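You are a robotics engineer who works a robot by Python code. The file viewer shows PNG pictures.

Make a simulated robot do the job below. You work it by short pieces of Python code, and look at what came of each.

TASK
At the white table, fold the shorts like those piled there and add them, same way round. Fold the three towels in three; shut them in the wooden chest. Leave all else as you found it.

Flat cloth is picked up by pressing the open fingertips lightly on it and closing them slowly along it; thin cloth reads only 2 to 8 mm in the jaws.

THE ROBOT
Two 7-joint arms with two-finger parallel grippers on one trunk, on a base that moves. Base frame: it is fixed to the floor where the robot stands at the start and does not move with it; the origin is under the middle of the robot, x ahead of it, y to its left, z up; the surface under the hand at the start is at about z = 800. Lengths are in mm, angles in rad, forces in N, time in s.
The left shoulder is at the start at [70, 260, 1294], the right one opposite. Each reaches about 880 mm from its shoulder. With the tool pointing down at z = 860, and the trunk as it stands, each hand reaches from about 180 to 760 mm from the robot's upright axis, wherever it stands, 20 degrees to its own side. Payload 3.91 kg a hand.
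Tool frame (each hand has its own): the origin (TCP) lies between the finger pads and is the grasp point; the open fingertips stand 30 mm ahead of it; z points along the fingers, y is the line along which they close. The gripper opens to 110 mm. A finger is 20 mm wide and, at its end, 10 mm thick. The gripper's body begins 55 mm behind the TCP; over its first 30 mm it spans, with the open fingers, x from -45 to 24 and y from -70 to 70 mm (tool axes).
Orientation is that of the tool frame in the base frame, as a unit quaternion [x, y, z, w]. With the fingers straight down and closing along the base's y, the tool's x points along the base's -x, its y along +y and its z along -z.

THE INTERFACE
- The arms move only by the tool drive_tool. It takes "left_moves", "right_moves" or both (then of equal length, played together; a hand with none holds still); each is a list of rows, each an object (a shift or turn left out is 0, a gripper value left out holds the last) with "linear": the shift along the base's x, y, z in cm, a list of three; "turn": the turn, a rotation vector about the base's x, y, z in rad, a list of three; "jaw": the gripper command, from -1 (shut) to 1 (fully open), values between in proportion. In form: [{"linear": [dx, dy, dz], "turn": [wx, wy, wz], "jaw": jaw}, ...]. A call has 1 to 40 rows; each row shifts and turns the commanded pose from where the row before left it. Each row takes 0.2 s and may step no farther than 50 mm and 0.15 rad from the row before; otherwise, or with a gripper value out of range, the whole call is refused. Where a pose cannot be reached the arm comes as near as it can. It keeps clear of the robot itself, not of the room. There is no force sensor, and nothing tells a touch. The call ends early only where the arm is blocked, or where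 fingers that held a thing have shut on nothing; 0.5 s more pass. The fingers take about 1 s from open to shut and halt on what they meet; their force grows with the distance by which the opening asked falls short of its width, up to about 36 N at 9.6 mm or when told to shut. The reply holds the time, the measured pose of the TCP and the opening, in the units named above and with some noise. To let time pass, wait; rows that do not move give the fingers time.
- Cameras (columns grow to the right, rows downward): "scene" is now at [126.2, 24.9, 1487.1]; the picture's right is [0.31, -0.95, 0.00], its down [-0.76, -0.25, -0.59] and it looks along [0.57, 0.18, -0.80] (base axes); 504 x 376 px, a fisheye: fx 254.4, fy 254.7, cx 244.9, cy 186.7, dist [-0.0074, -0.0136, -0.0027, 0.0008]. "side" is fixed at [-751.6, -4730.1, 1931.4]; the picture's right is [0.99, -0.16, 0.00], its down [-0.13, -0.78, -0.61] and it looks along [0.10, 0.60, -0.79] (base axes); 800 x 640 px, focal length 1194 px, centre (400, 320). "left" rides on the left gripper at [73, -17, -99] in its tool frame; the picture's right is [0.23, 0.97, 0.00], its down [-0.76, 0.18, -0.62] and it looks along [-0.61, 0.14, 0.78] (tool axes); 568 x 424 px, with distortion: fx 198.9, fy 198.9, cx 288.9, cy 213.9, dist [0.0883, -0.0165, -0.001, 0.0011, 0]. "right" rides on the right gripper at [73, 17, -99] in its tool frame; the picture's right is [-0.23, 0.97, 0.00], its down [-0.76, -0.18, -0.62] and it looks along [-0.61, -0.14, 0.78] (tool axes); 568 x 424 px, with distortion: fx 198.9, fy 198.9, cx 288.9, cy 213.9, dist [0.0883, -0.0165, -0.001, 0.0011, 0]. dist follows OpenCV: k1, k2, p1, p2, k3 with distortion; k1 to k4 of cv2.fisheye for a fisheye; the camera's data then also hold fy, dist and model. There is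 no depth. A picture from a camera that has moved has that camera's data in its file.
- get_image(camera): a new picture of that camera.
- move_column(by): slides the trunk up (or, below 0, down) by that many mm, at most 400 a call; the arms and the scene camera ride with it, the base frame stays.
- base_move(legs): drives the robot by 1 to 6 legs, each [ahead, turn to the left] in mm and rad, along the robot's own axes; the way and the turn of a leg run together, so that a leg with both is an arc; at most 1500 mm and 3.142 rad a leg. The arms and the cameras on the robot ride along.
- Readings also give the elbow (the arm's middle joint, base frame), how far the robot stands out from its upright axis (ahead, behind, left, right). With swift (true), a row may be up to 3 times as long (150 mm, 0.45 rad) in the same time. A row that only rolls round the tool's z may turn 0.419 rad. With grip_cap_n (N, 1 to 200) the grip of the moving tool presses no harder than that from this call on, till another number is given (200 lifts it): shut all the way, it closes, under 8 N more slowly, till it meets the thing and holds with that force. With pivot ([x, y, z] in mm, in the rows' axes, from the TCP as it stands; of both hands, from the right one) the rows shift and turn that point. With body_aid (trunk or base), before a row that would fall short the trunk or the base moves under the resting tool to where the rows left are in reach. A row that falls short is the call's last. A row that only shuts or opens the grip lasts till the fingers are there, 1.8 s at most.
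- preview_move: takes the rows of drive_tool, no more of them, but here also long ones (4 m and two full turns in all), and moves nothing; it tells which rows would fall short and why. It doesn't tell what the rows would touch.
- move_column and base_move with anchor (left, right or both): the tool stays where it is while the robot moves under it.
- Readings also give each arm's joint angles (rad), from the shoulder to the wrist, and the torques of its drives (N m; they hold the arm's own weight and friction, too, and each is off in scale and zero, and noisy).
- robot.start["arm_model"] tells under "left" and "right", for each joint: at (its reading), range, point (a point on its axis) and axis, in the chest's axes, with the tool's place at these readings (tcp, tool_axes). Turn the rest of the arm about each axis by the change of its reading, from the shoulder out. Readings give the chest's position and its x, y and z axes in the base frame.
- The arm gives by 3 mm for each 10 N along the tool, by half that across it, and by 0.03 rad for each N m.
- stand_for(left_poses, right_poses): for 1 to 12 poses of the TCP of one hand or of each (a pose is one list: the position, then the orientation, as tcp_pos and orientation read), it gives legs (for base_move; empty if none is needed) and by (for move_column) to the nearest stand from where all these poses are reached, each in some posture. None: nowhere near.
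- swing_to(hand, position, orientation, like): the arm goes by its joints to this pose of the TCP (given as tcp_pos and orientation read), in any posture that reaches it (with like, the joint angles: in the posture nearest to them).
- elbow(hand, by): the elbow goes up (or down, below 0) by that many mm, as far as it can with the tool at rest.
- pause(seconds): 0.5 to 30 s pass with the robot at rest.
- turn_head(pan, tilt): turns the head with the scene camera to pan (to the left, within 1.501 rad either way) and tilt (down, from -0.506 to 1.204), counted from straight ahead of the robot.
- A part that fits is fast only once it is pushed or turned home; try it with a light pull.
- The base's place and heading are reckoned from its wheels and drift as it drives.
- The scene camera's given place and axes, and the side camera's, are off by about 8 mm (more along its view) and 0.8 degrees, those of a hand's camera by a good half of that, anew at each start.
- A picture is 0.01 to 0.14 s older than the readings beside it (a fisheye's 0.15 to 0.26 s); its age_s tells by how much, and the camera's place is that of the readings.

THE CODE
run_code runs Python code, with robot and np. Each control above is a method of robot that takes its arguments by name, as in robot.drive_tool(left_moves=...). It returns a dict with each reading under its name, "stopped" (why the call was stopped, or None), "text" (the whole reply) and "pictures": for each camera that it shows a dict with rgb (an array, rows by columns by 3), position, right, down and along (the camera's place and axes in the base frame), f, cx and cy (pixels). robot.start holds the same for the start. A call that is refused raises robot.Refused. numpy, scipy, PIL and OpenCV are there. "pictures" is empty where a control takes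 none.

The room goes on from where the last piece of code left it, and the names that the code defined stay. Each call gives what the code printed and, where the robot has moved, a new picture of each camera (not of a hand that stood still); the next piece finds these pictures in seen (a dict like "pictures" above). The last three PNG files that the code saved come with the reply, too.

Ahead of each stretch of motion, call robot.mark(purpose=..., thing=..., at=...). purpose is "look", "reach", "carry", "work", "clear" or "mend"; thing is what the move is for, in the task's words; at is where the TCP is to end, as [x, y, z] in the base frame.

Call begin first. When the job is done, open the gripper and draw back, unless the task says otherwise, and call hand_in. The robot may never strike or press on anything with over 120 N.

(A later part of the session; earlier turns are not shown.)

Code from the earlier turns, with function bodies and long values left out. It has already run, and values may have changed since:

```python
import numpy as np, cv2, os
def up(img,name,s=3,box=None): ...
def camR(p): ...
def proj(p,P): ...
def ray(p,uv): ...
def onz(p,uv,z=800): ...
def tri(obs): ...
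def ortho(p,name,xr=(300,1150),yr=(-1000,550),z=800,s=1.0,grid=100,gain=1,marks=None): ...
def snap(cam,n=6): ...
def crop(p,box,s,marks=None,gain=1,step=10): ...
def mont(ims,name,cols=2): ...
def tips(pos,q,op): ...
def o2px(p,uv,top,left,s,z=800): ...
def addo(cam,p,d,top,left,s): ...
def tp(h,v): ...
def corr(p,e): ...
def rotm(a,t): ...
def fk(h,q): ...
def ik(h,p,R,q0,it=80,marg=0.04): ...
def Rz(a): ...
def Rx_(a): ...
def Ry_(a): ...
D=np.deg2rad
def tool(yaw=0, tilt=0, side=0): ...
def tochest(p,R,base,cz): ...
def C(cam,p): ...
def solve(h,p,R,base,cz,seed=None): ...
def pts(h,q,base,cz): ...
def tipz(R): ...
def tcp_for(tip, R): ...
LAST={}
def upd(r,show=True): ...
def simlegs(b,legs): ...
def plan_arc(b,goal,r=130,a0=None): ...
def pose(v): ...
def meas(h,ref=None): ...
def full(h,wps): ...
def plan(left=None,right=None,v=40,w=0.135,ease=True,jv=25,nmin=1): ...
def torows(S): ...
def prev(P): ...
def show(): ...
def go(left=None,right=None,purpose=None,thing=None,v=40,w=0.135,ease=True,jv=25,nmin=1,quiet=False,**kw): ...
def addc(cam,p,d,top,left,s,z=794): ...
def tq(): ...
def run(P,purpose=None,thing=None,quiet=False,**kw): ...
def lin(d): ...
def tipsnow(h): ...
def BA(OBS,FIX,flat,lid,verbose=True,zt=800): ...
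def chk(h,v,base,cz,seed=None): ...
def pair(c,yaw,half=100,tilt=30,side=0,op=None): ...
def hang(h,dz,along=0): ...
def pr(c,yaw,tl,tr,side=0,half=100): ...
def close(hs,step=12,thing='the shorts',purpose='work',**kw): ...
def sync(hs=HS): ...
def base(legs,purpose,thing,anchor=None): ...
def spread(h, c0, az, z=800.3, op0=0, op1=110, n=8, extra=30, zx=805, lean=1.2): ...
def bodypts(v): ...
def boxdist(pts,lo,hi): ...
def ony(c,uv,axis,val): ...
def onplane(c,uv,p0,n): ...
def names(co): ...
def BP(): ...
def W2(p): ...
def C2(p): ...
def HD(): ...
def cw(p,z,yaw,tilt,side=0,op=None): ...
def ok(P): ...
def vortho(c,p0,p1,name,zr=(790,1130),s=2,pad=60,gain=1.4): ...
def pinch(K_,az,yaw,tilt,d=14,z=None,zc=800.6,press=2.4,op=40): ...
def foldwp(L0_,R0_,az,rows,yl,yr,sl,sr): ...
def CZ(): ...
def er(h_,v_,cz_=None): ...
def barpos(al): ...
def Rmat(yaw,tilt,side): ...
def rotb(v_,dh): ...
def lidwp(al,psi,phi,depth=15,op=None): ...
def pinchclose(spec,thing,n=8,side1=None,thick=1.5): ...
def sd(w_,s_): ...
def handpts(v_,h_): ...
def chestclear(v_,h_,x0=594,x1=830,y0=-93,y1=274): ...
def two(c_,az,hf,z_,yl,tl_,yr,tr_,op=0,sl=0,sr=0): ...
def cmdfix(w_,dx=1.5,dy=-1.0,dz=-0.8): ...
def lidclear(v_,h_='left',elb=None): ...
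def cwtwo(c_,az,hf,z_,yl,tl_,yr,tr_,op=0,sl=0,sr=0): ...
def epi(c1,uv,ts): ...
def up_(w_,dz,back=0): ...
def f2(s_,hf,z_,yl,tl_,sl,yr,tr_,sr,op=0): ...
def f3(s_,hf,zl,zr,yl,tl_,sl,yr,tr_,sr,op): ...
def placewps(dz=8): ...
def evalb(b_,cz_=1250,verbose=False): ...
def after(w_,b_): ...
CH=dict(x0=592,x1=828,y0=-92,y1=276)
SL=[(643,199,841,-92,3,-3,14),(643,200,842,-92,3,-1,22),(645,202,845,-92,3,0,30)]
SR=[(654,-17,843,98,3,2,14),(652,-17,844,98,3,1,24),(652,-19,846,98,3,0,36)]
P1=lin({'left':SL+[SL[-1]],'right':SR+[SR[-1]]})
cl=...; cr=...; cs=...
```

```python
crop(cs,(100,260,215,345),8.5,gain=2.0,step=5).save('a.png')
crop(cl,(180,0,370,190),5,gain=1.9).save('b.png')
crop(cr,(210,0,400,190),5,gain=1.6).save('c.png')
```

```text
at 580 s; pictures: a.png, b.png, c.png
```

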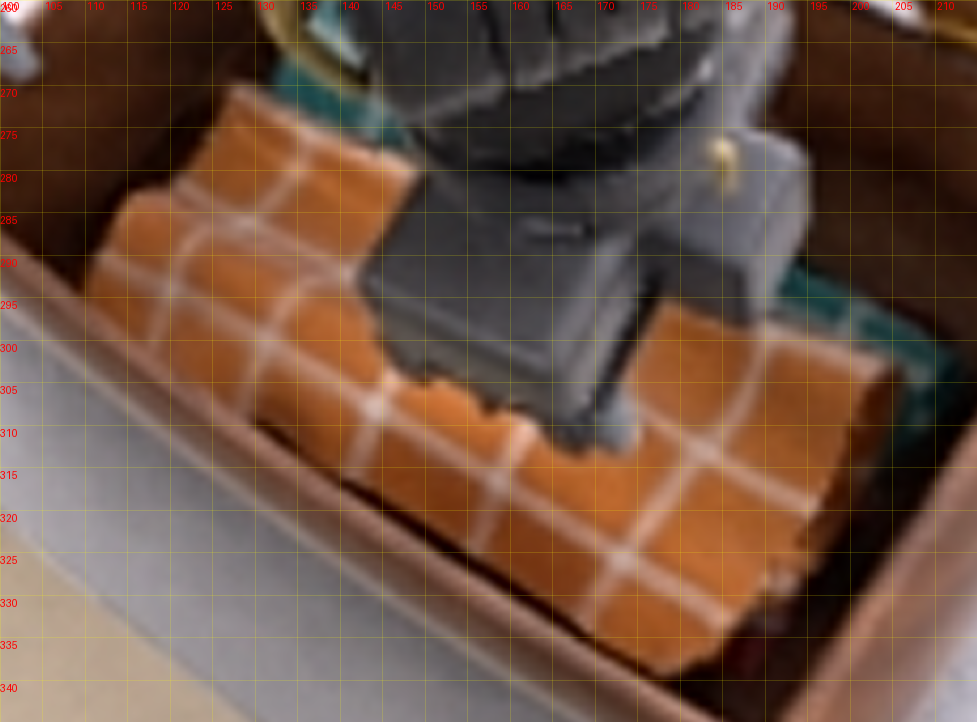

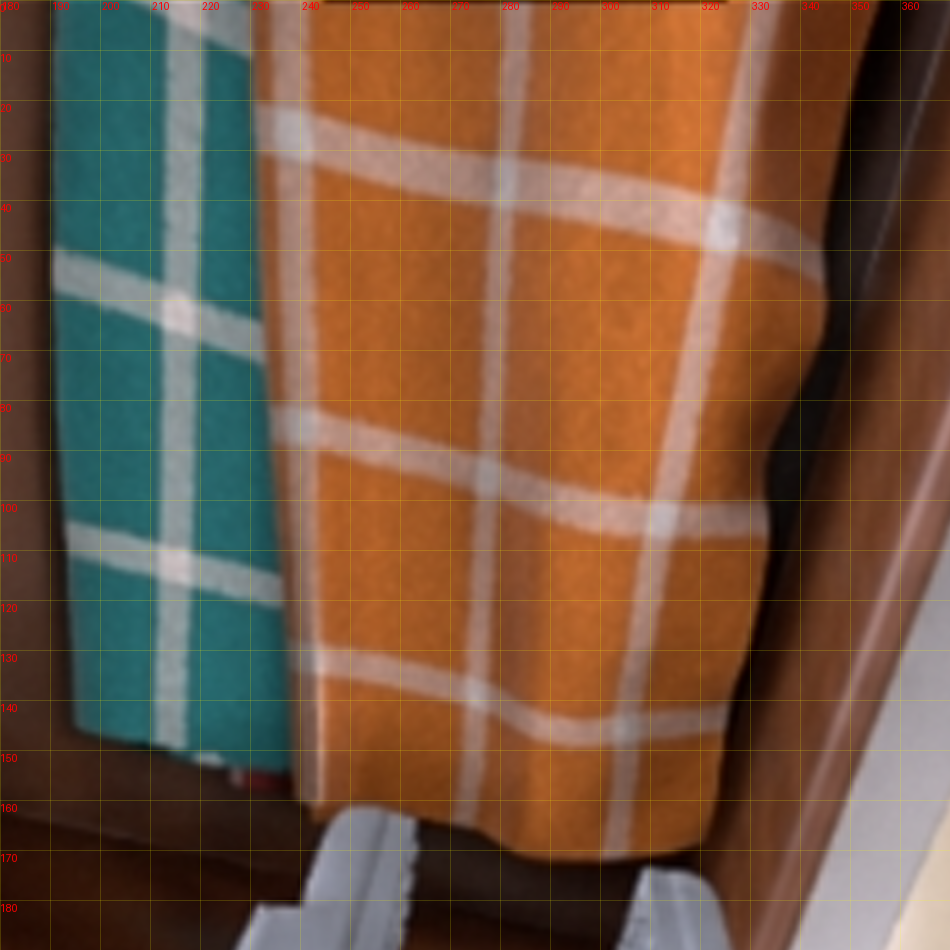

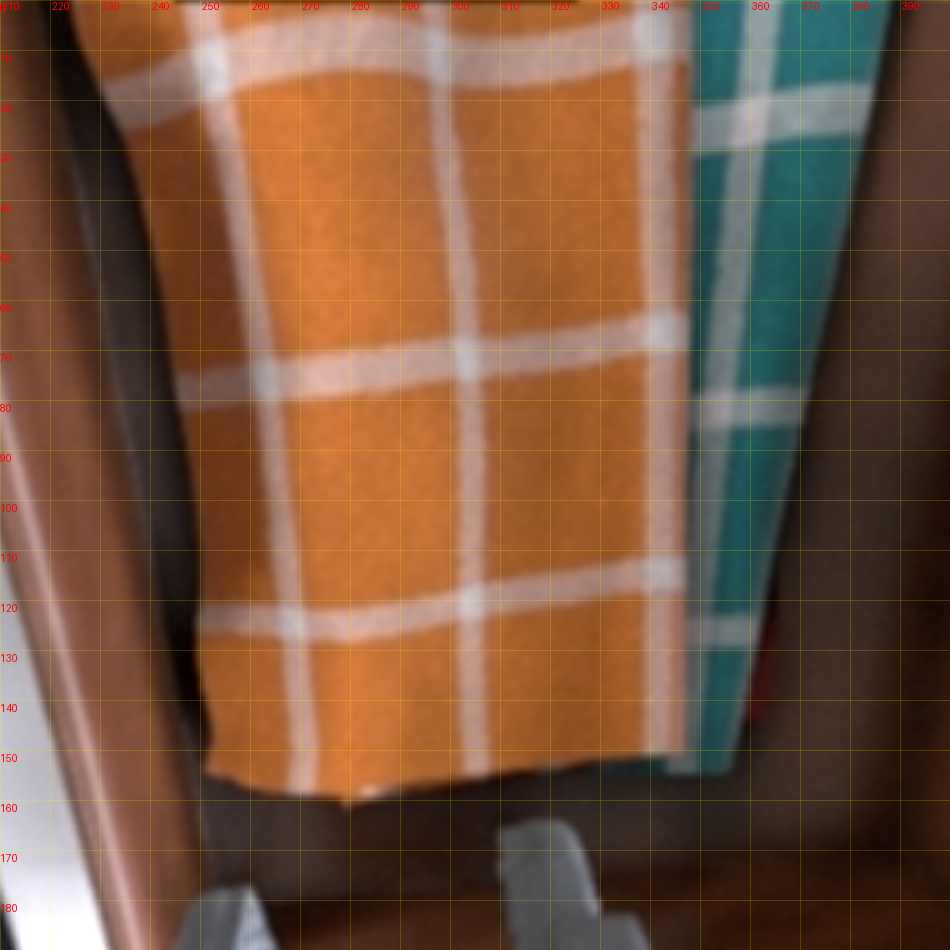

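```python
L_={'1a':[(cl,(305,146)),(cs,(120.5,294))],'2a':[(cl,(275,139)),(cs,(129,286))],'3a':[(cl,(242,131)),(cs,(136,276))],'1b':[(cl,(312,104)),(cs,(131,301))],
'1c':[(cl,(324,45)),(cs,(144,308)),(cr,(252,14))],'2c':[(cl,(281,36)),(cr,(298,11))],'3c':[(cl,(239,27)),(cr,(341,7))],'1d':[(cr,(263,76)),(cs,(158.5,316.5))],
'1e':[(cr,(269,125)),(cs,(173,326))],'2e':[(cr,(304,121)),(cs,(183,313))],'3e':[(cr,(342,115)),(cs,(190,298.5))],'hump':[(cl,(287,171)),(cs,(115.5,283))],'nr':[(cr,(251,154)),(cs,(178,339))]}
for k_,o_ in L_.items():
    X,e_=tri(o_); print(k_,np.round(X),e_)
```

```text
1a [636. 198. 834.] [0.0, 0.0]
2a [676. 199. 824.] [0.5, 0.5]
3a [716. 197. 832.] [2.3, 2.3]
1b [638. 152. 836.] [1.9, 1.9]
1c [641. 103. 841.] [0.8, 1.9, 1.2]
2c [686. 102. 832.] [1.2, 1.2]
3c [731. 102. 821.] [1.5, 1.5]
1d [642.  56. 834.] [1.1, 1.1]
1e [640.   6. 834.] [1.9, 1.9]
2e [687.   4. 832.] [0.9, 0.9]
3e [732.   7. 843.] [1.7, 1.7]
hump [654. 232. 842.] [0.6, 0.6]
nr [612. -27. 841.] [0.1, 0.1]
at 580 s; pictures: none, as the robot has not moved
```

```python
Lw=[(715,175,1080,-91,12,5,30),(800,135,1165,-91,15,5,29),(880,104,1186,-91,16,3,28),(917,98,1170,-91,16,1,28)]
Rw=[(672,-80,1010,100,10,-2,40),(715,-200,1030,104,14,-2,50),(760,-300,1020,108,16,-2,60),(775,-335,1010,110,16,-2,60)]
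P=plan(left=Lw,right=Rw,v=36,w=0.12)
print([chestclear(w_,'left',**CH)[4] for w_ in P['left']],np.round(P['left'][:,[0,2]]).tolist())
print(np.min([chestclear(w_,'right',**CH) for w_ in P['right']],0))
ql=np.array(LAST['left_joint angles'])
for w_ in P['left'][::2]:
    e_,ql,el=chk('left',w_,tuple(BP()),CZ(),seed=np.array(ql)); print(e_,ql,el,lidclear(w_,'left',np.array(el)))
qr=np.array(LAST['right_joint angles'])
for w_ in P['right'][::3]:
    e_,qr,el=chk('right',w_,tuple(BP()),CZ(),seed=np.array(qr)); print(e_,qr,el,lidclear(w_,'right',np.array(el)))
print(ok(P))
```

```text
[133, 131, 125, 116, 122, 108, 95, 999, 999, 999, 999, 999, 999, 999] [[660.0, 975.0], [667.0, 993.0], [682.0, 1025.0], [699.0, 1055.0], [718.0, 1084.0], [738.0, 1111.0], [760.0, 1135.0], [782.0, 1155.0], [806.0, 1168.0], [830.0, 1177.0], [855.0, 1184.0], [883.0, 1186.0], [907.0, 1176.0], [917.0, 1170.0]]
[ 84 150  91 287 123]
0 [1.93, 0.76, -2.09, 1.86, -1.12, 0.26, -2.61] [425.0, 300.0, 1338.0] 160
0 [2.0, 0.73, -2.05, 1.82, -1.16, 0.38, -2.59] [429.0, 291.0, 1363.0] 152
0 [2.07, 0.64, -2.01, 1.7, -1.2, 0.52, -2.6] [450.0, 270.0, 1394.0] 131
0 [2.12, 0.5, -2.0, 1.5, -1.25, 0.67, -2.64] [486.0, 236.0, 1422.0] 111
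0 [2.14, 0.33, -2.03, 1.27, -1.28, 0.81, -2.72] [528.0, 192.0, 1437.0] 99
0 [2.13, 0.09, -2.21, 0.92, -1.31, 1.04, -2.86] [585.0, 123.0, 1437.0] 89
9 [2.09, -0.1, -2.53, 0.71, -0.97, 1.34, -2.66] [622.0, 72.0, 1416.0] 75
0 [1.8, -0.21, -1.74, 1.8, -1.24, 0.04, -0.72] [816.0, -228.0, 1326.0] 155
0 [1.84, -0.1, -1.69, 1.99, -1.25, 0.03, -0.67] [840.0, -259.0, 1345.0] 154
0 [1.87, 0.13, -1.64, 2.33, -1.25, 0.0, -0.62] [887.0, -336.0, 1360.0] 146
19 [2.42, 0.17, -2.53, 2.47, -0.31, -0.05, -0.97] [818.0, -406.0, 1515.0] 170
36 [2.32, 0.63, -2.53, 2.47, -0.58, 0.03, -1.39] [882.0, -557.0, 1447.0] 222
13 rows; left hand would fall short: row 12, 13 (row 12: joint 3 at its end (1 is at the shoulder); short by 7.0 mm and 0.017 rad; another posture of the arm reaches the last pose; with body_aid the robot looks for a place from which the rows are in reach)
right hand would fall short: row 9, 10, 11, 12, 13 (row 9: joint 4 at its end (1 is at the shoulder); short by 21.0 mm and 0.017 rad; the last pose is in reach with the trunk moved by 150.0 mm; with body_aid the robot looks for a place from which the rows are in reach)
left hand would fall short: row 12, 13 (row 12: joint 3 at its end (1 is at the shoulder); short by 7.0 mm and 0.017 rad; another posture of the arm reaches the last pose; with body_aid the robot looks for a place from which the rows are in reach)
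right hand would fall short: row 9, 10, 11, 12, 13 (row 9: joint 4 at its end (1 is at the shoulder); short by 21.0 mm and 0.017 rad; the last pose is in reach with the trunk moved by 150.0 mm; with body_aid the robot looks for a place from which the rows are in reach)
False
at 580 s; pictures: scene, side
```

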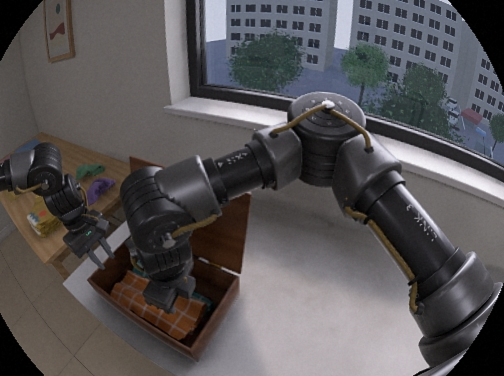

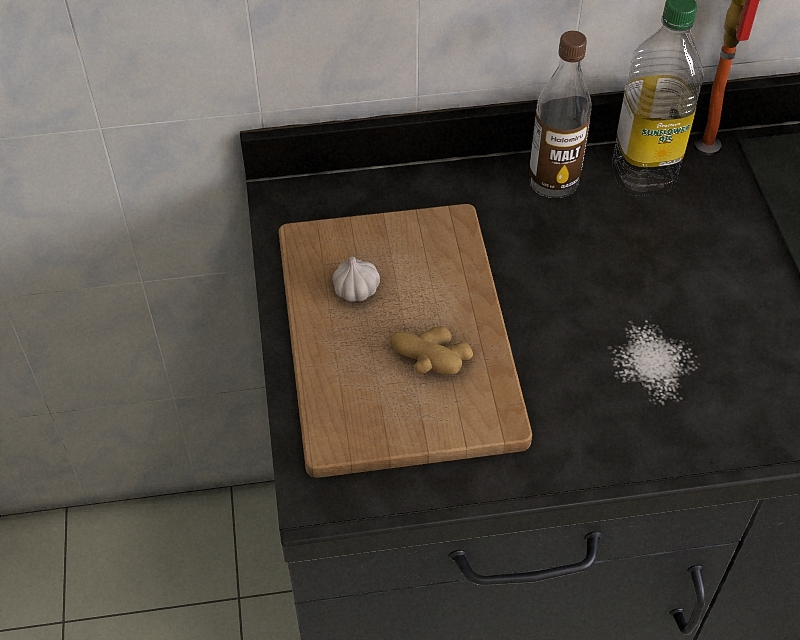

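```python
Rw=[(690,-75,1010,100,10,-3,40),(755,-185,1020,102,14,-5,50),(815,-265,1005,104,16,-8,60),(840,-295,995,105,16,-8,60)]
g_=lidwp(103,20,0,op=28)
for hv in [(914,90,1166,-86,16,10,28),(914,80,1166,-82,16,10,28),(914,95,1166,-88,20,12,28),(918,50,1166,-82,12,10,28)]:
    Lw=[(715,175,1080,-90,12,7,30),(800,135,1160,-88,15,12,29),(876,hv[1]+8,1180,hv[3],hv[4],13,28),hv]
    ext=[(919,(hv[1]+88)/2,1122,-90,18,4,28),(917,*g_[1:5],1,28)]
    P=plan(left=Lw+ext,right=Rw+[Rw[-1]]*2,v=36,w=0.12)
    print(hv,ok(P))
```

```text
15 rows; every row is in reach
(914, 90, 1166, -86, 16, 10, 28) True
16 rows; every row is in reach
(914, 80, 1166, -82, 16, 10, 28) True
15 rows; every row is in reach
(914, 95, 1166, -88, 20, 12, 28) True
16 rows; every row is in reach
(918, 50, 1166, -82, 12, 10, 28) True
at 580 s; pictures: scene, side
```

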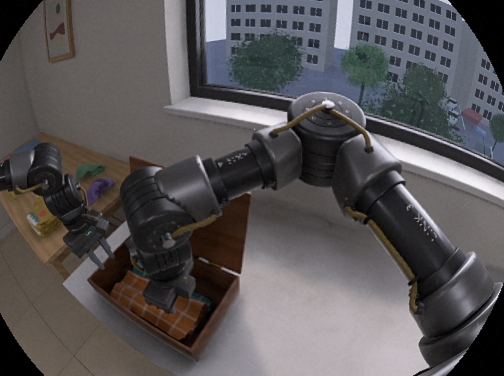

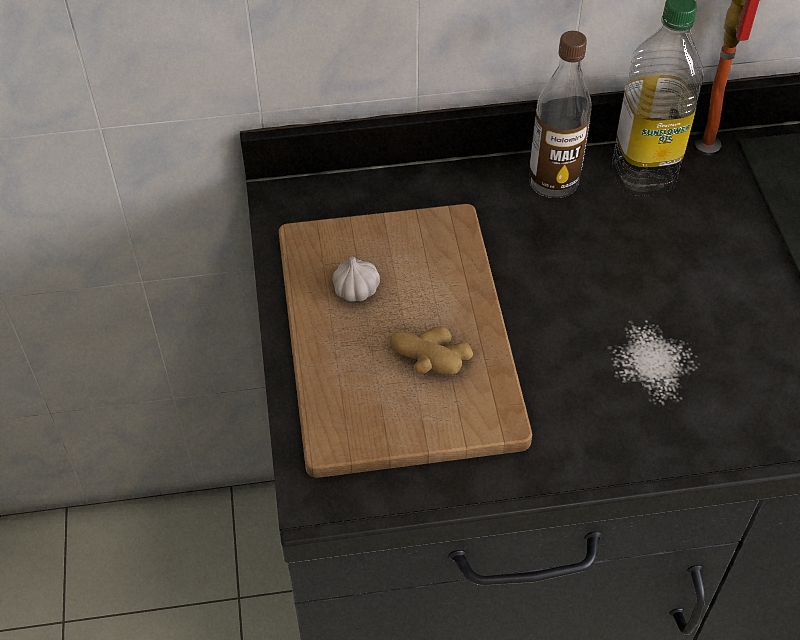

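```python
hv=(916,100,1168,-88,20,11,28)
Lw=[(715,178,1080,-90,12,7,30),(798,138,1162,-89,17,12,29),(874,110,1184,-88,20,13,28),hv]
P=plan(left=Lw,right=Rw,v=36,w=0.12)
def liddist(w_,h_):
    p_=handpts(w_,h_); u_=np.array([np.sin(D(13)),0,np.cos(D(13))]); o_0=np.array([835,0,904.])
    s_=np.clip((p_-o_0)@u_,0,240); y_=np.clip(p_[:,1],-95,278)
    return int(np.linalg.norm(p_-(o_0+s_[:,None]*u_+np.c_[0*y_,y_,0*y_]),axis=1).min()-6)
print([liddist(w_,'left') for w_ in P['left']],[liddist(w_,'right') for w_ in P['right']])
if ok(P):
    run(P,'reach',"wooden chest's lid handle")
    cl=C('left',snap('left')); cs=C('scene',snap('scene')); cr=C('right',snap('right'))
    crop(cl,(170,0,420,260),3.6,gain=1.5).save('b.png')
    ortho(cs,'a.png',xr=(560,880),yr=(-130,320),z=830,s=2.2,grid=50,gain=1.6)
    crop(cr,(100,0,450,200),2.8,gain=1.3).save('c.png')
```

```text
[132, 131, 126, 118, 109, 101, 96, 80, 62, 48, 41, 40, 22, 16] [125, 124, 119, 112, 106, 104, 92, 88, 96, 107, 111, 120, 129, 133]
13 rows; every row is in reach
t 583.1 13 rows cz 1248.5
  left tip [915.2, 101.7, 1167.2, -88.0, 20.3, 11.0, 26.9] err [-0.8, 1.7, -0.8, -0.0, 0.3, 0.0] q [2.05, 0.07, -2.18, 0.8, -1.1, 1.03, -2.73] elb [604.0, 121.0, 1408.0]
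  right tip [840.0, -294.3, 995.1, 104.9, 16.0, -8.1, 60.2] err [-0.0, 0.7, 0.1, -0.1, 0.0, -0.1] q [1.86, 0.82, -1.84, 2.46, -1.16, -0.14, -1.28] elb [927.0, -589.0, 1320.0]
at 583 s; pictures: scene, right, left, side, b.png, a.png, c.png
```

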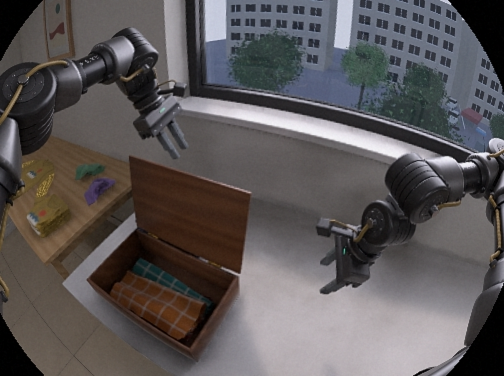

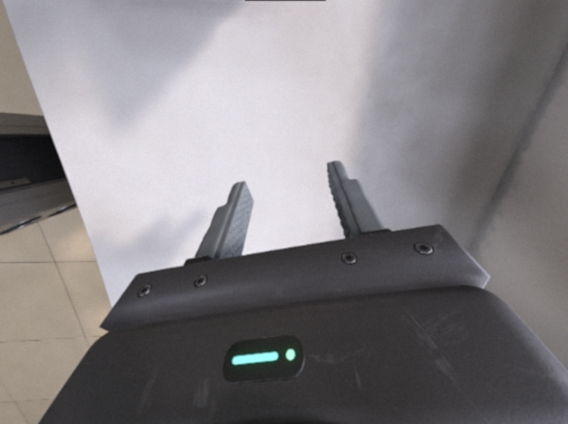

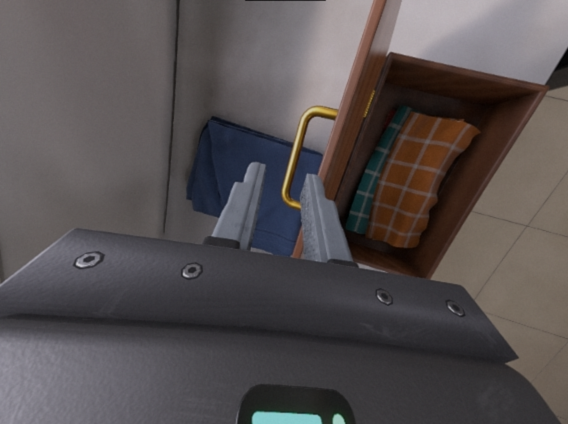

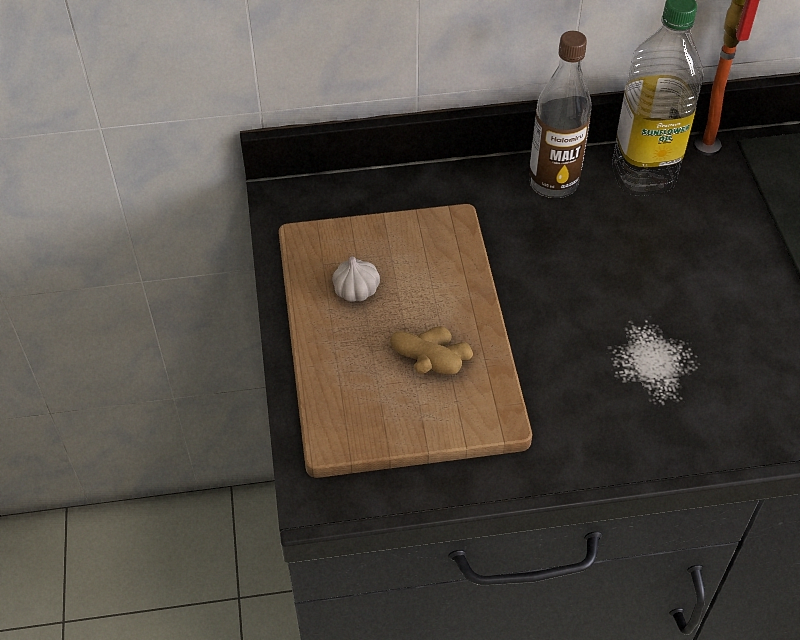

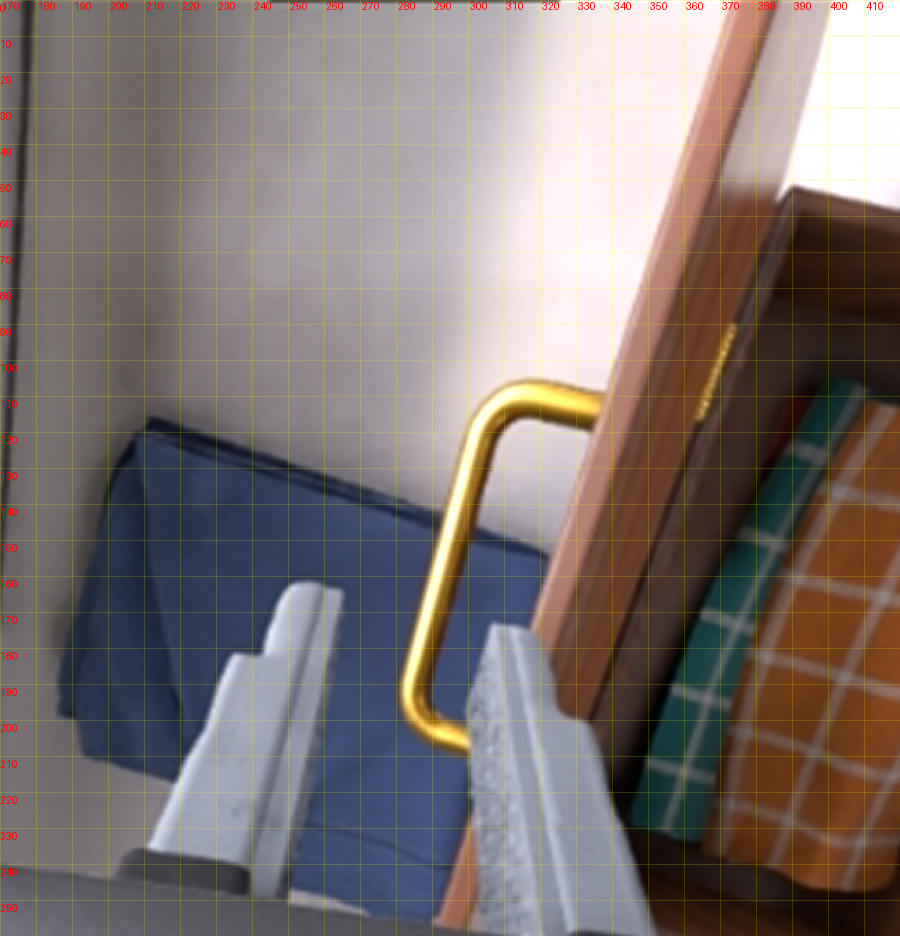

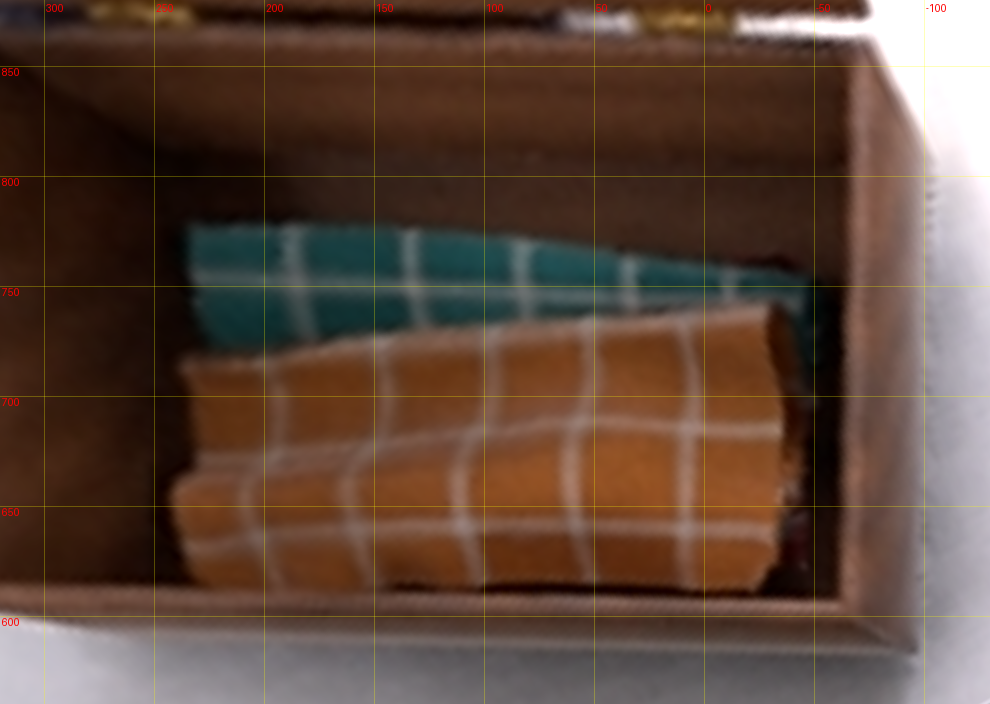

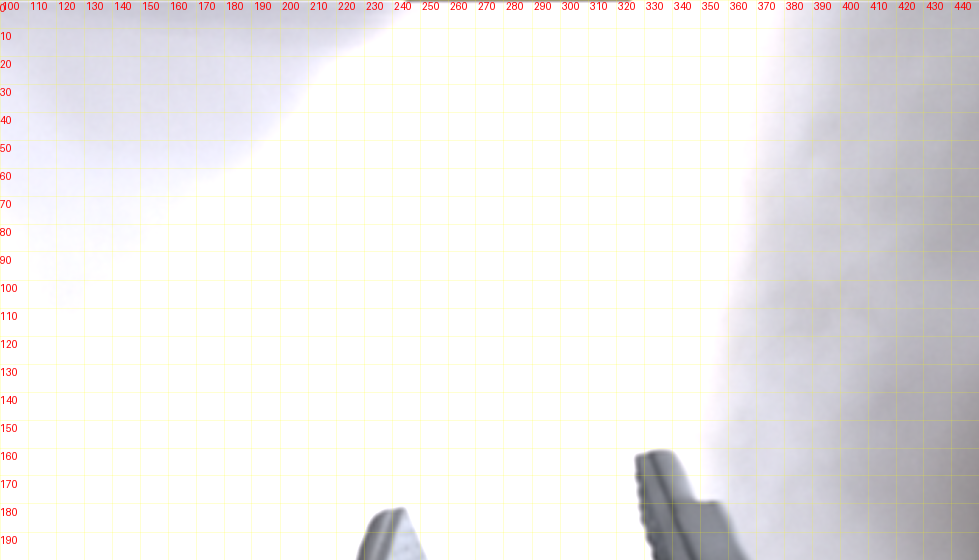

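```python
cl=C('left',snap('left',12)); cs=C('scene',snap('scene',12))
crop(cl,(335,95,495,255),6,gain=1.8).save('b.png')
crop(cs,(95,245,230,350),7.5,gain=2.0).save('a.png')
ortho(cl,'c.png',xr=(580,820),yr=(-80,290),z=833,s=2.6,grid=50,gain=1.8)
for uv in [(301,125),(293,155),(285,186),(322,110),(295,204)]:
    print(uv,[np.round(onz(cl,uv,z_)[0],1).tolist() for z_ in (1095,1101,1107)])
for uv in [(357,50),(340,103),(322,163)]: print('lid outer edge',np.round(onz(cl,uv,1137)[0],1))
print(barpos(103))
```

```text
(301, 125) [[918.3, 56.1, 1095.0], [917.7, 56.8, 1101.0], [917.2, 57.5, 1107.0]]
(293, 155) [[918.9, 84.1, 1095.0], [918.3, 84.0, 1101.0], [917.8, 83.9, 1107.0]]
(285, 186) [[919.2, 116.3, 1095.0], [918.7, 115.3, 1101.0], [918.1, 114.3, 1107.0]]
(322, 110) [[902.7, 39.9, 1095.0], [902.6, 41.0, 1101.0], [902.6, 42.2, 1107.0]]
(295, 204) [[904.0, 132.4, 1095.0], [903.9, 130.9, 1101.0], [903.8, 129.4, 1107.0]]
lid outer edge [ 890.4   10.4 1137. ]
lid outer edge [ 891.    41.1 1137. ]
lid outer edge [ 890.9   83.5 1137. ]
[ 912.40388934 1100.78170963]
at 583 s; pictures: b.png, a.png, c.png
```

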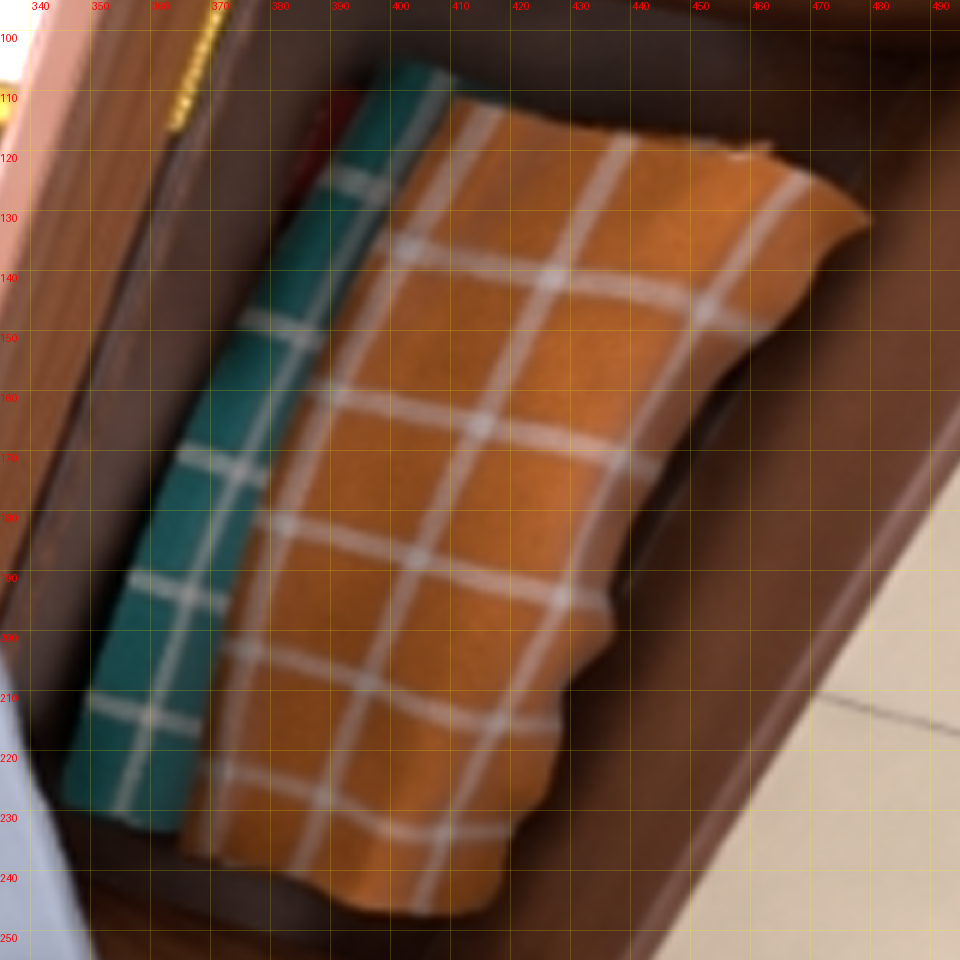

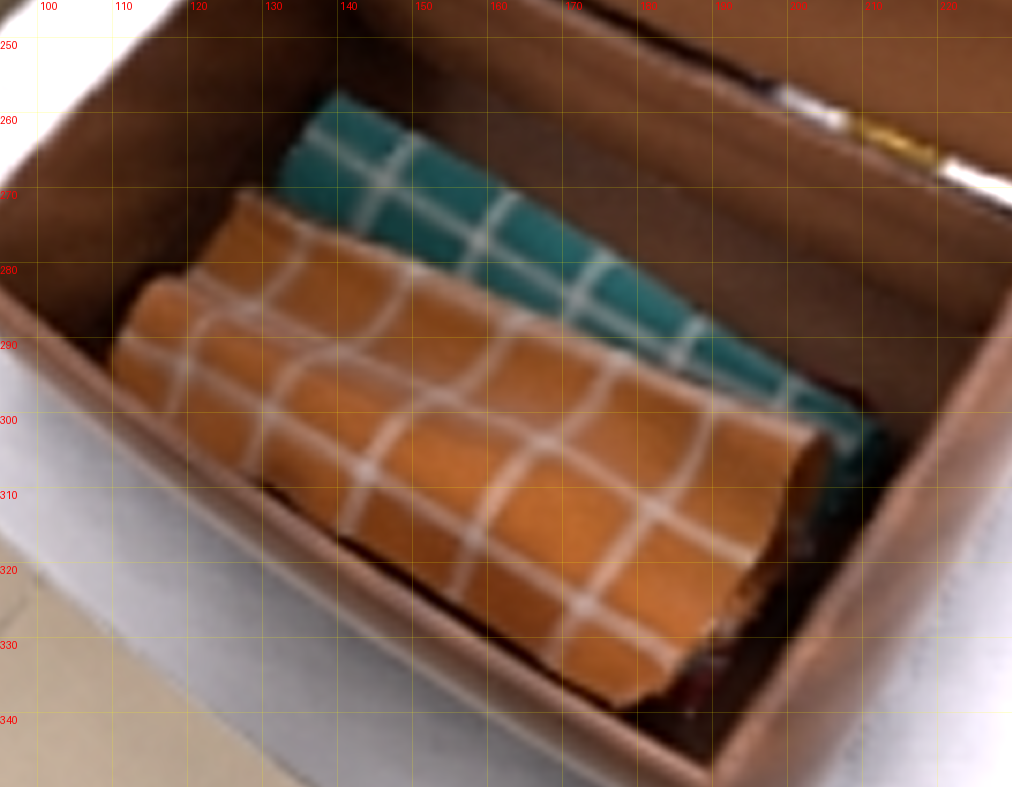

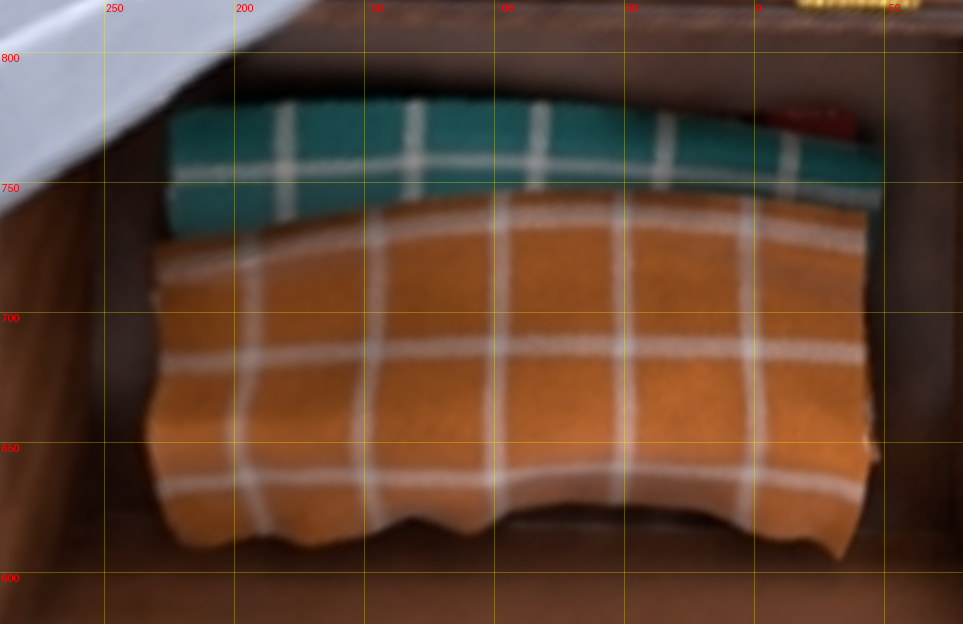

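```python
crop(cs,(115,140,265,290),6.5,gain=1.5).save('a.png')
crop(cl,(300,0,420,180),5.5,gain=1.2).save('b.png')
```

```text
at 583 s; pictures: a.png, b.png
```

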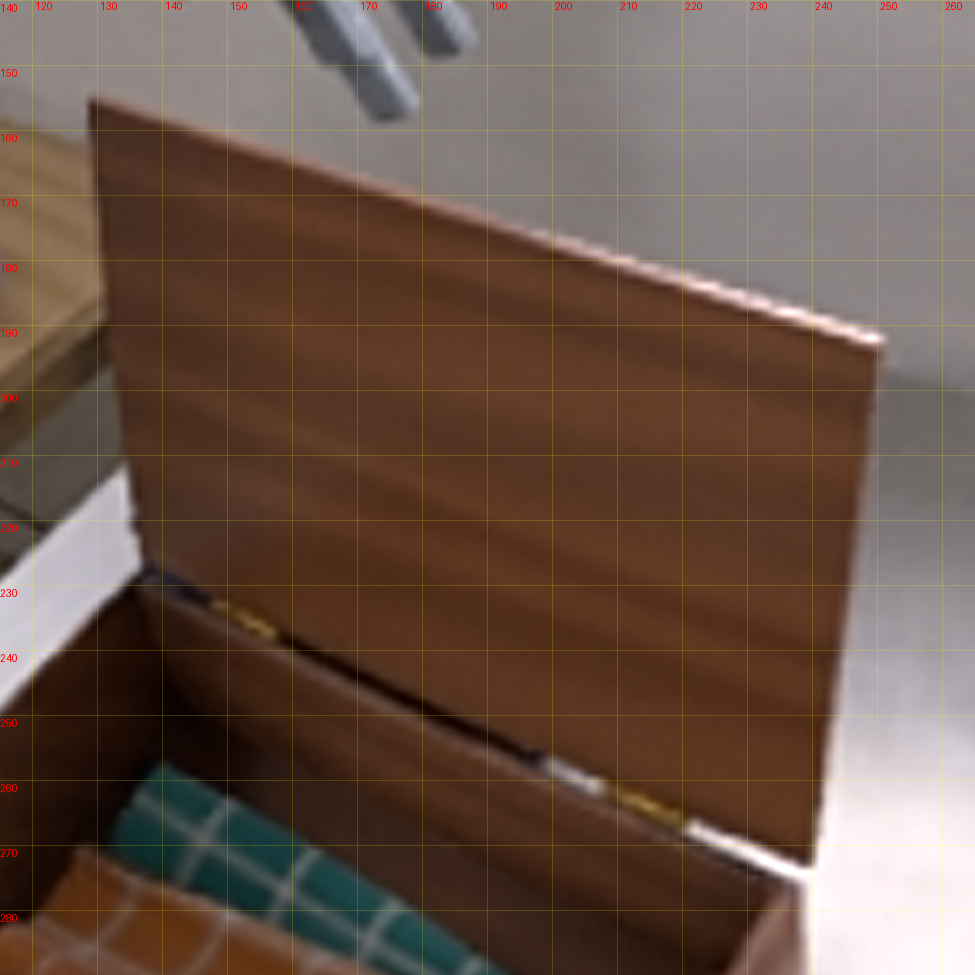

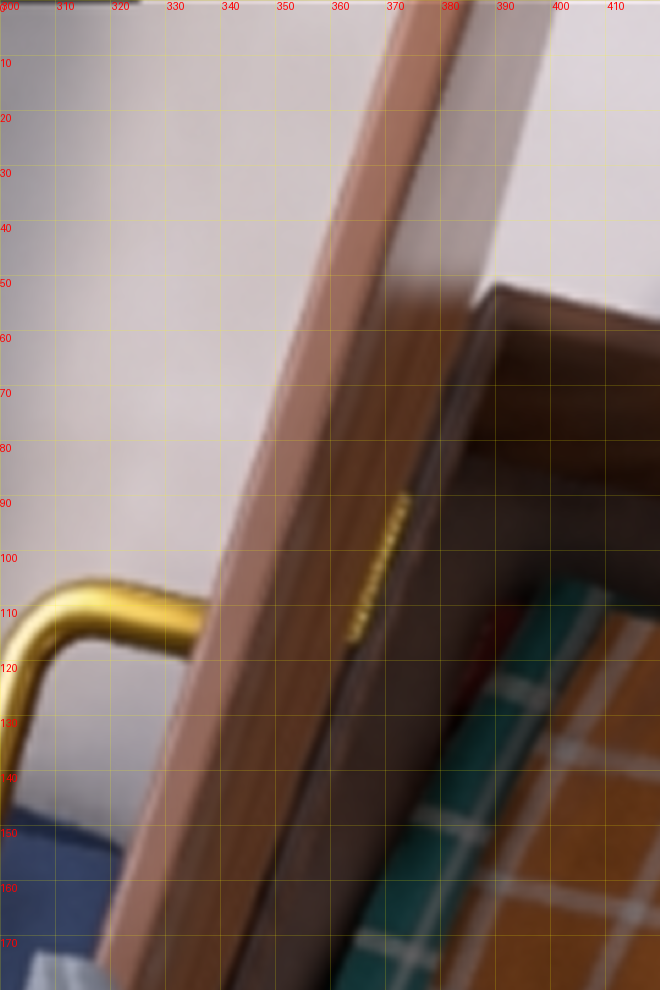

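```python
ra=ray(cl,(379,20))[0]; rb=ray(cl,(329,160))[0]; n_=np.cross(ra,rb); n_/=np.linalg.norm(n_); o_=np.array(cl['position'])
for uv in [(129,156),(170,169.5),(200,178.3),(249.5,193)]:
    d_=ray(cs,uv)[0]; s_=np.array(cs['position']); t_=((o_-s_)@n_)/(d_@n_); print('inner top edge',np.round(s_+t_*d_,1))
print('hinge',tri([(cl,(373.5,90)),(cs,(220.5,266.5))]),tri([(cl,(363.5,116)),(cs,(208,261.5))]))
print('rim corner',tri([(cl,(390,52)),(cs,(238,276))]))
for uv in [(373.5,90),(363.5,116)]: print(np.round(onz(cl,uv,903)[0],1))
print(np.round(onz(cl,(390,52),898)[0],1),np.round(onz(cl,(547,86),898)[0],1))
```

```text
inner top edge [ 893.7  278.9 1127.9]
inner top edge [ 887.3  119.9 1129.2]
inner top edge [ 883.9   28.7 1132.7]
inner top edge [ 879.1  -95.4 1136.7]
hinge (array([830.442018  , -40.91141528, 901.86048752]), [1.8, 1.8]) (array([831.27090246,  -2.08839324, 899.63057811]), [2.1, 2.1])
rim corner (array([825.45243577, -94.33567957, 897.80702038]), [1.6, 1.6])
[831.8 -42.  903. ]
[833.2  -3.  903. ]
[826.5 -95.5 898. ] [593.9 -91.5 898. ]
at 583 s; pictures: none, as the robot has not moved
```

```python
HG=np.array([831.5,903.]); BAR=np.array([621.,940.]); BY=91
g_=np.array(lidwp(104,20,-0.8,op=22),float); print(np.round(g_,1))
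g1=g_.copy(); g1[0]+=2.2
arc=[lidwp(al,20,20-0.2*al,op=0) for al in np.arange(96,-0.1,-8)]
P=plan(left=[(923,93,1132,-90,20,4,22),tuple(g1)],v=16,w=0.1)
Pall=plan(left=[(923,93,1132,-90,20,4,22),tuple(g1)]+arc,v=20,w=0.1)
if ok(Pall):
    run(P,'reach',"wooden chest's lid handle")
    cl=C('left',snap('left')); crop(cl,(200,80,400,260),4.5,gain=1.3).save('a.png')
```

```text
[ 9.1800e+02  8.0700e+01  1.0842e+03 -9.1000e+01  2.0000e+01 -8.0000e-01
  2.2000e+01]
26 rows; every row is in reach
t 585.0 7 rows cz 1248.5
  left tip [920.2, 81.7, 1083.2, -91.2, 20.5, -0.8, 22.0] err [-0.1, 1.0, -1.0, -0.2, 0.5, -0.0] q [1.92, -0.12, -2.56, 0.64, -0.77, 1.35, -2.51] elb [648.0, 75.0, 1351.0]
  right tip [840.4, -294.5, 994.8, 104.8, 16.0, -8.0, 60.2] err [0.4, 0.5, -0.2, -0.2, -0.0, 0.0] q [1.86, 0.82, -1.84, 2.46, -1.16, -0.14, -1.28] elb [927.0, -588.0, 1320.0]
at 585 s; pictures: scene, left, side, a.png
```

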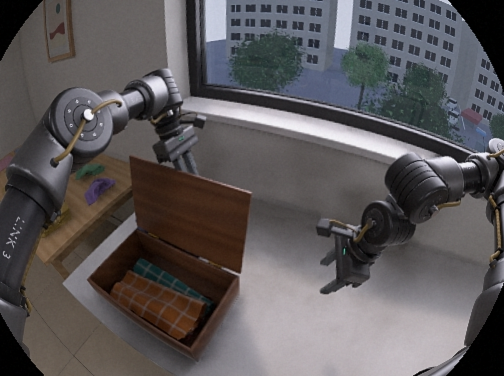

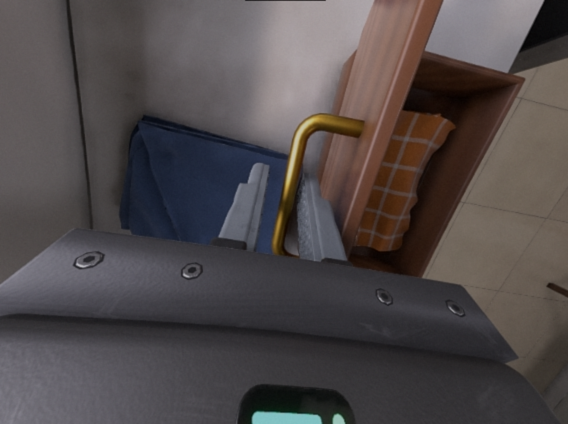

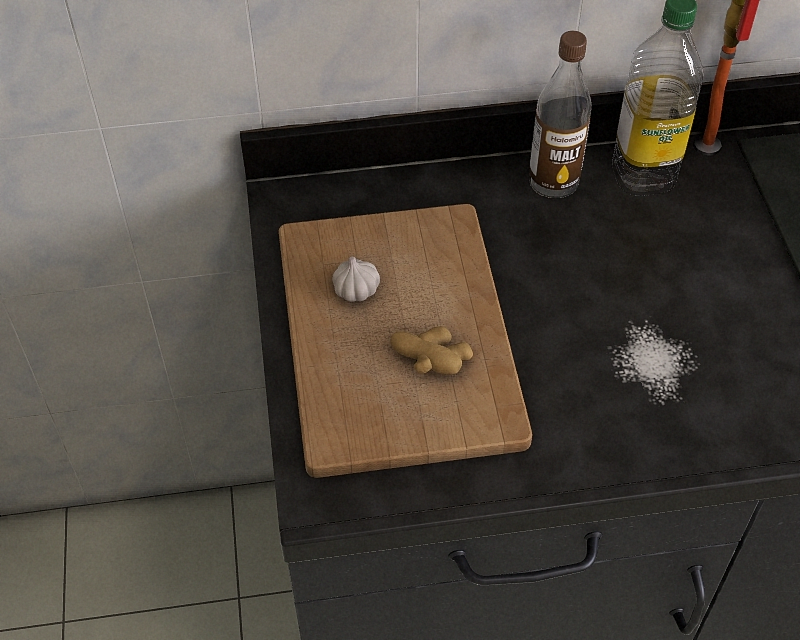

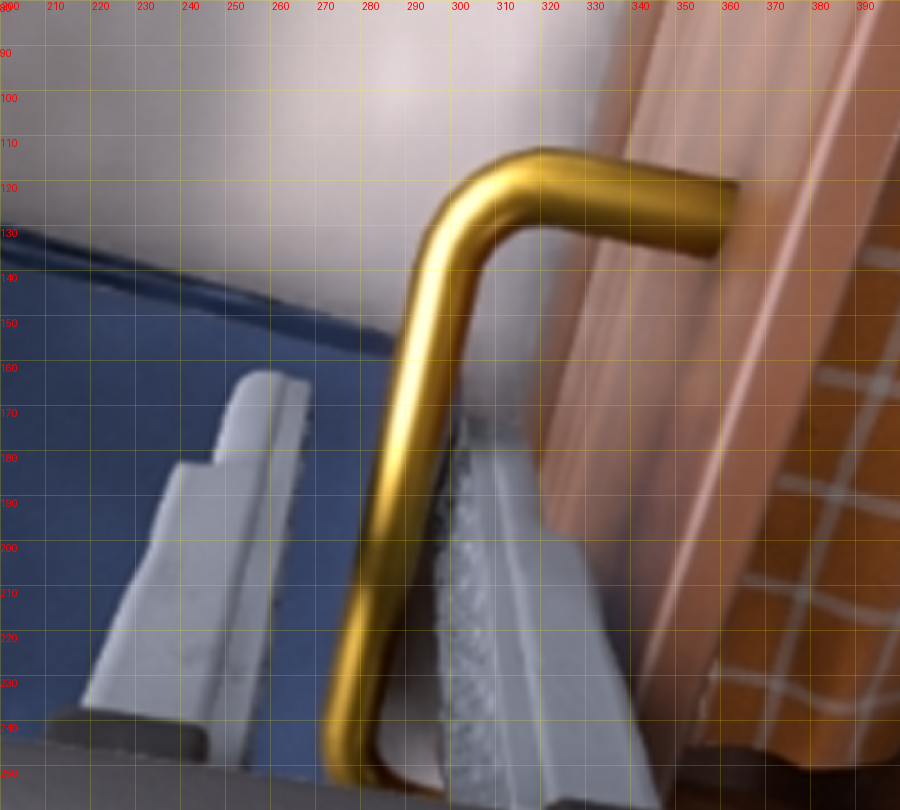

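```python
print([np.round(onz(cl,(332,124),z_)[0],1).tolist() for z_ in (1095,1101,1107)],[np.round(onz(cl,(290,185),z_)[0],1).tolist() for z_ in (1095,1101)])
v1=g_.copy(); v1[6]=12; v2=g_.copy(); v2[6]=0; v3=v2.copy()
run(lin({'left':[tuple(v1),tuple(v2),tuple(v3),tuple(v3)]}),'work',"wooden chest's lid")
if 6<LAST['left_opening']<11:
    P=plan(left=[lidwp(al,20,20-0.2*al,op=0) for al in list(np.arange(96,7,-8))+[4]],v=22,w=0.1)
    if ok(P):
        run(P,'work',"wooden chest's lid")
        cl=C('left',snap('left')); cs=C('scene',snap('scene'))
        crop(cs,(60,215,260,375),4.8,gain=1.5).save('a.png')
        crop(cl,(180,60,420,260),4,gain=1.3).save('b.png')
```

```text
[[898.5, 41.8, 1095.0], [900.1, 42.7, 1101.0], [901.7, 43.6, 1107.0]] [[915.7, 80.8, 1095.0], [916.5, 79.8, 1101.0]]
t 586.0 4 rows cz 1248.5
  left tip [916.3, 82.4, 1083.9, -91.6, 20.0, -1.1, 8.8] err [-1.8, 1.7, -0.3, -0.6, -0.0, -0.3] q [1.93, -0.12, -2.57, 0.66, -0.77, 1.35, -2.52] elb [648.0, 75.0, 1354.0]
  right tip [839.6, -294.2, 995.2, 104.9, 16.0, -8.0, 60.2] err [-0.4, 0.8, 0.2, -0.1, -0.0, 0.0] q [1.86, 0.82, -1.84, 2.46, -1.16, -0.14, -1.28] elb [927.0, -588.0, 1320.0]
19 rows; every row is in reach
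t 590.2 19 rows cz 1249.1
  left tip [628.1, 88.2, 942.8, -90.8, 20.1, 19.4, 8.8] err [-0.5, 2.4, 1.5, 0.2, 0.1, 0.2] q [1.82, 0.96, -2.13, 2.27, -0.73, -0.05, -2.52] elb [363.0, 323.0, 1292.0]
  right tip [839.8, -293.9, 994.6, 104.8, 16.0, -8.0, 60.2] err [-0.2, 1.1, -0.4, -0.2, -0.0, 0.0] q [1.86, 0.82, -1.84, 2.46, -1.16, -0.14, -1.28] elb [927.0, -588.0, 1320.0]
at 590 s; pictures: scene, left, side, a.png, b.png
```

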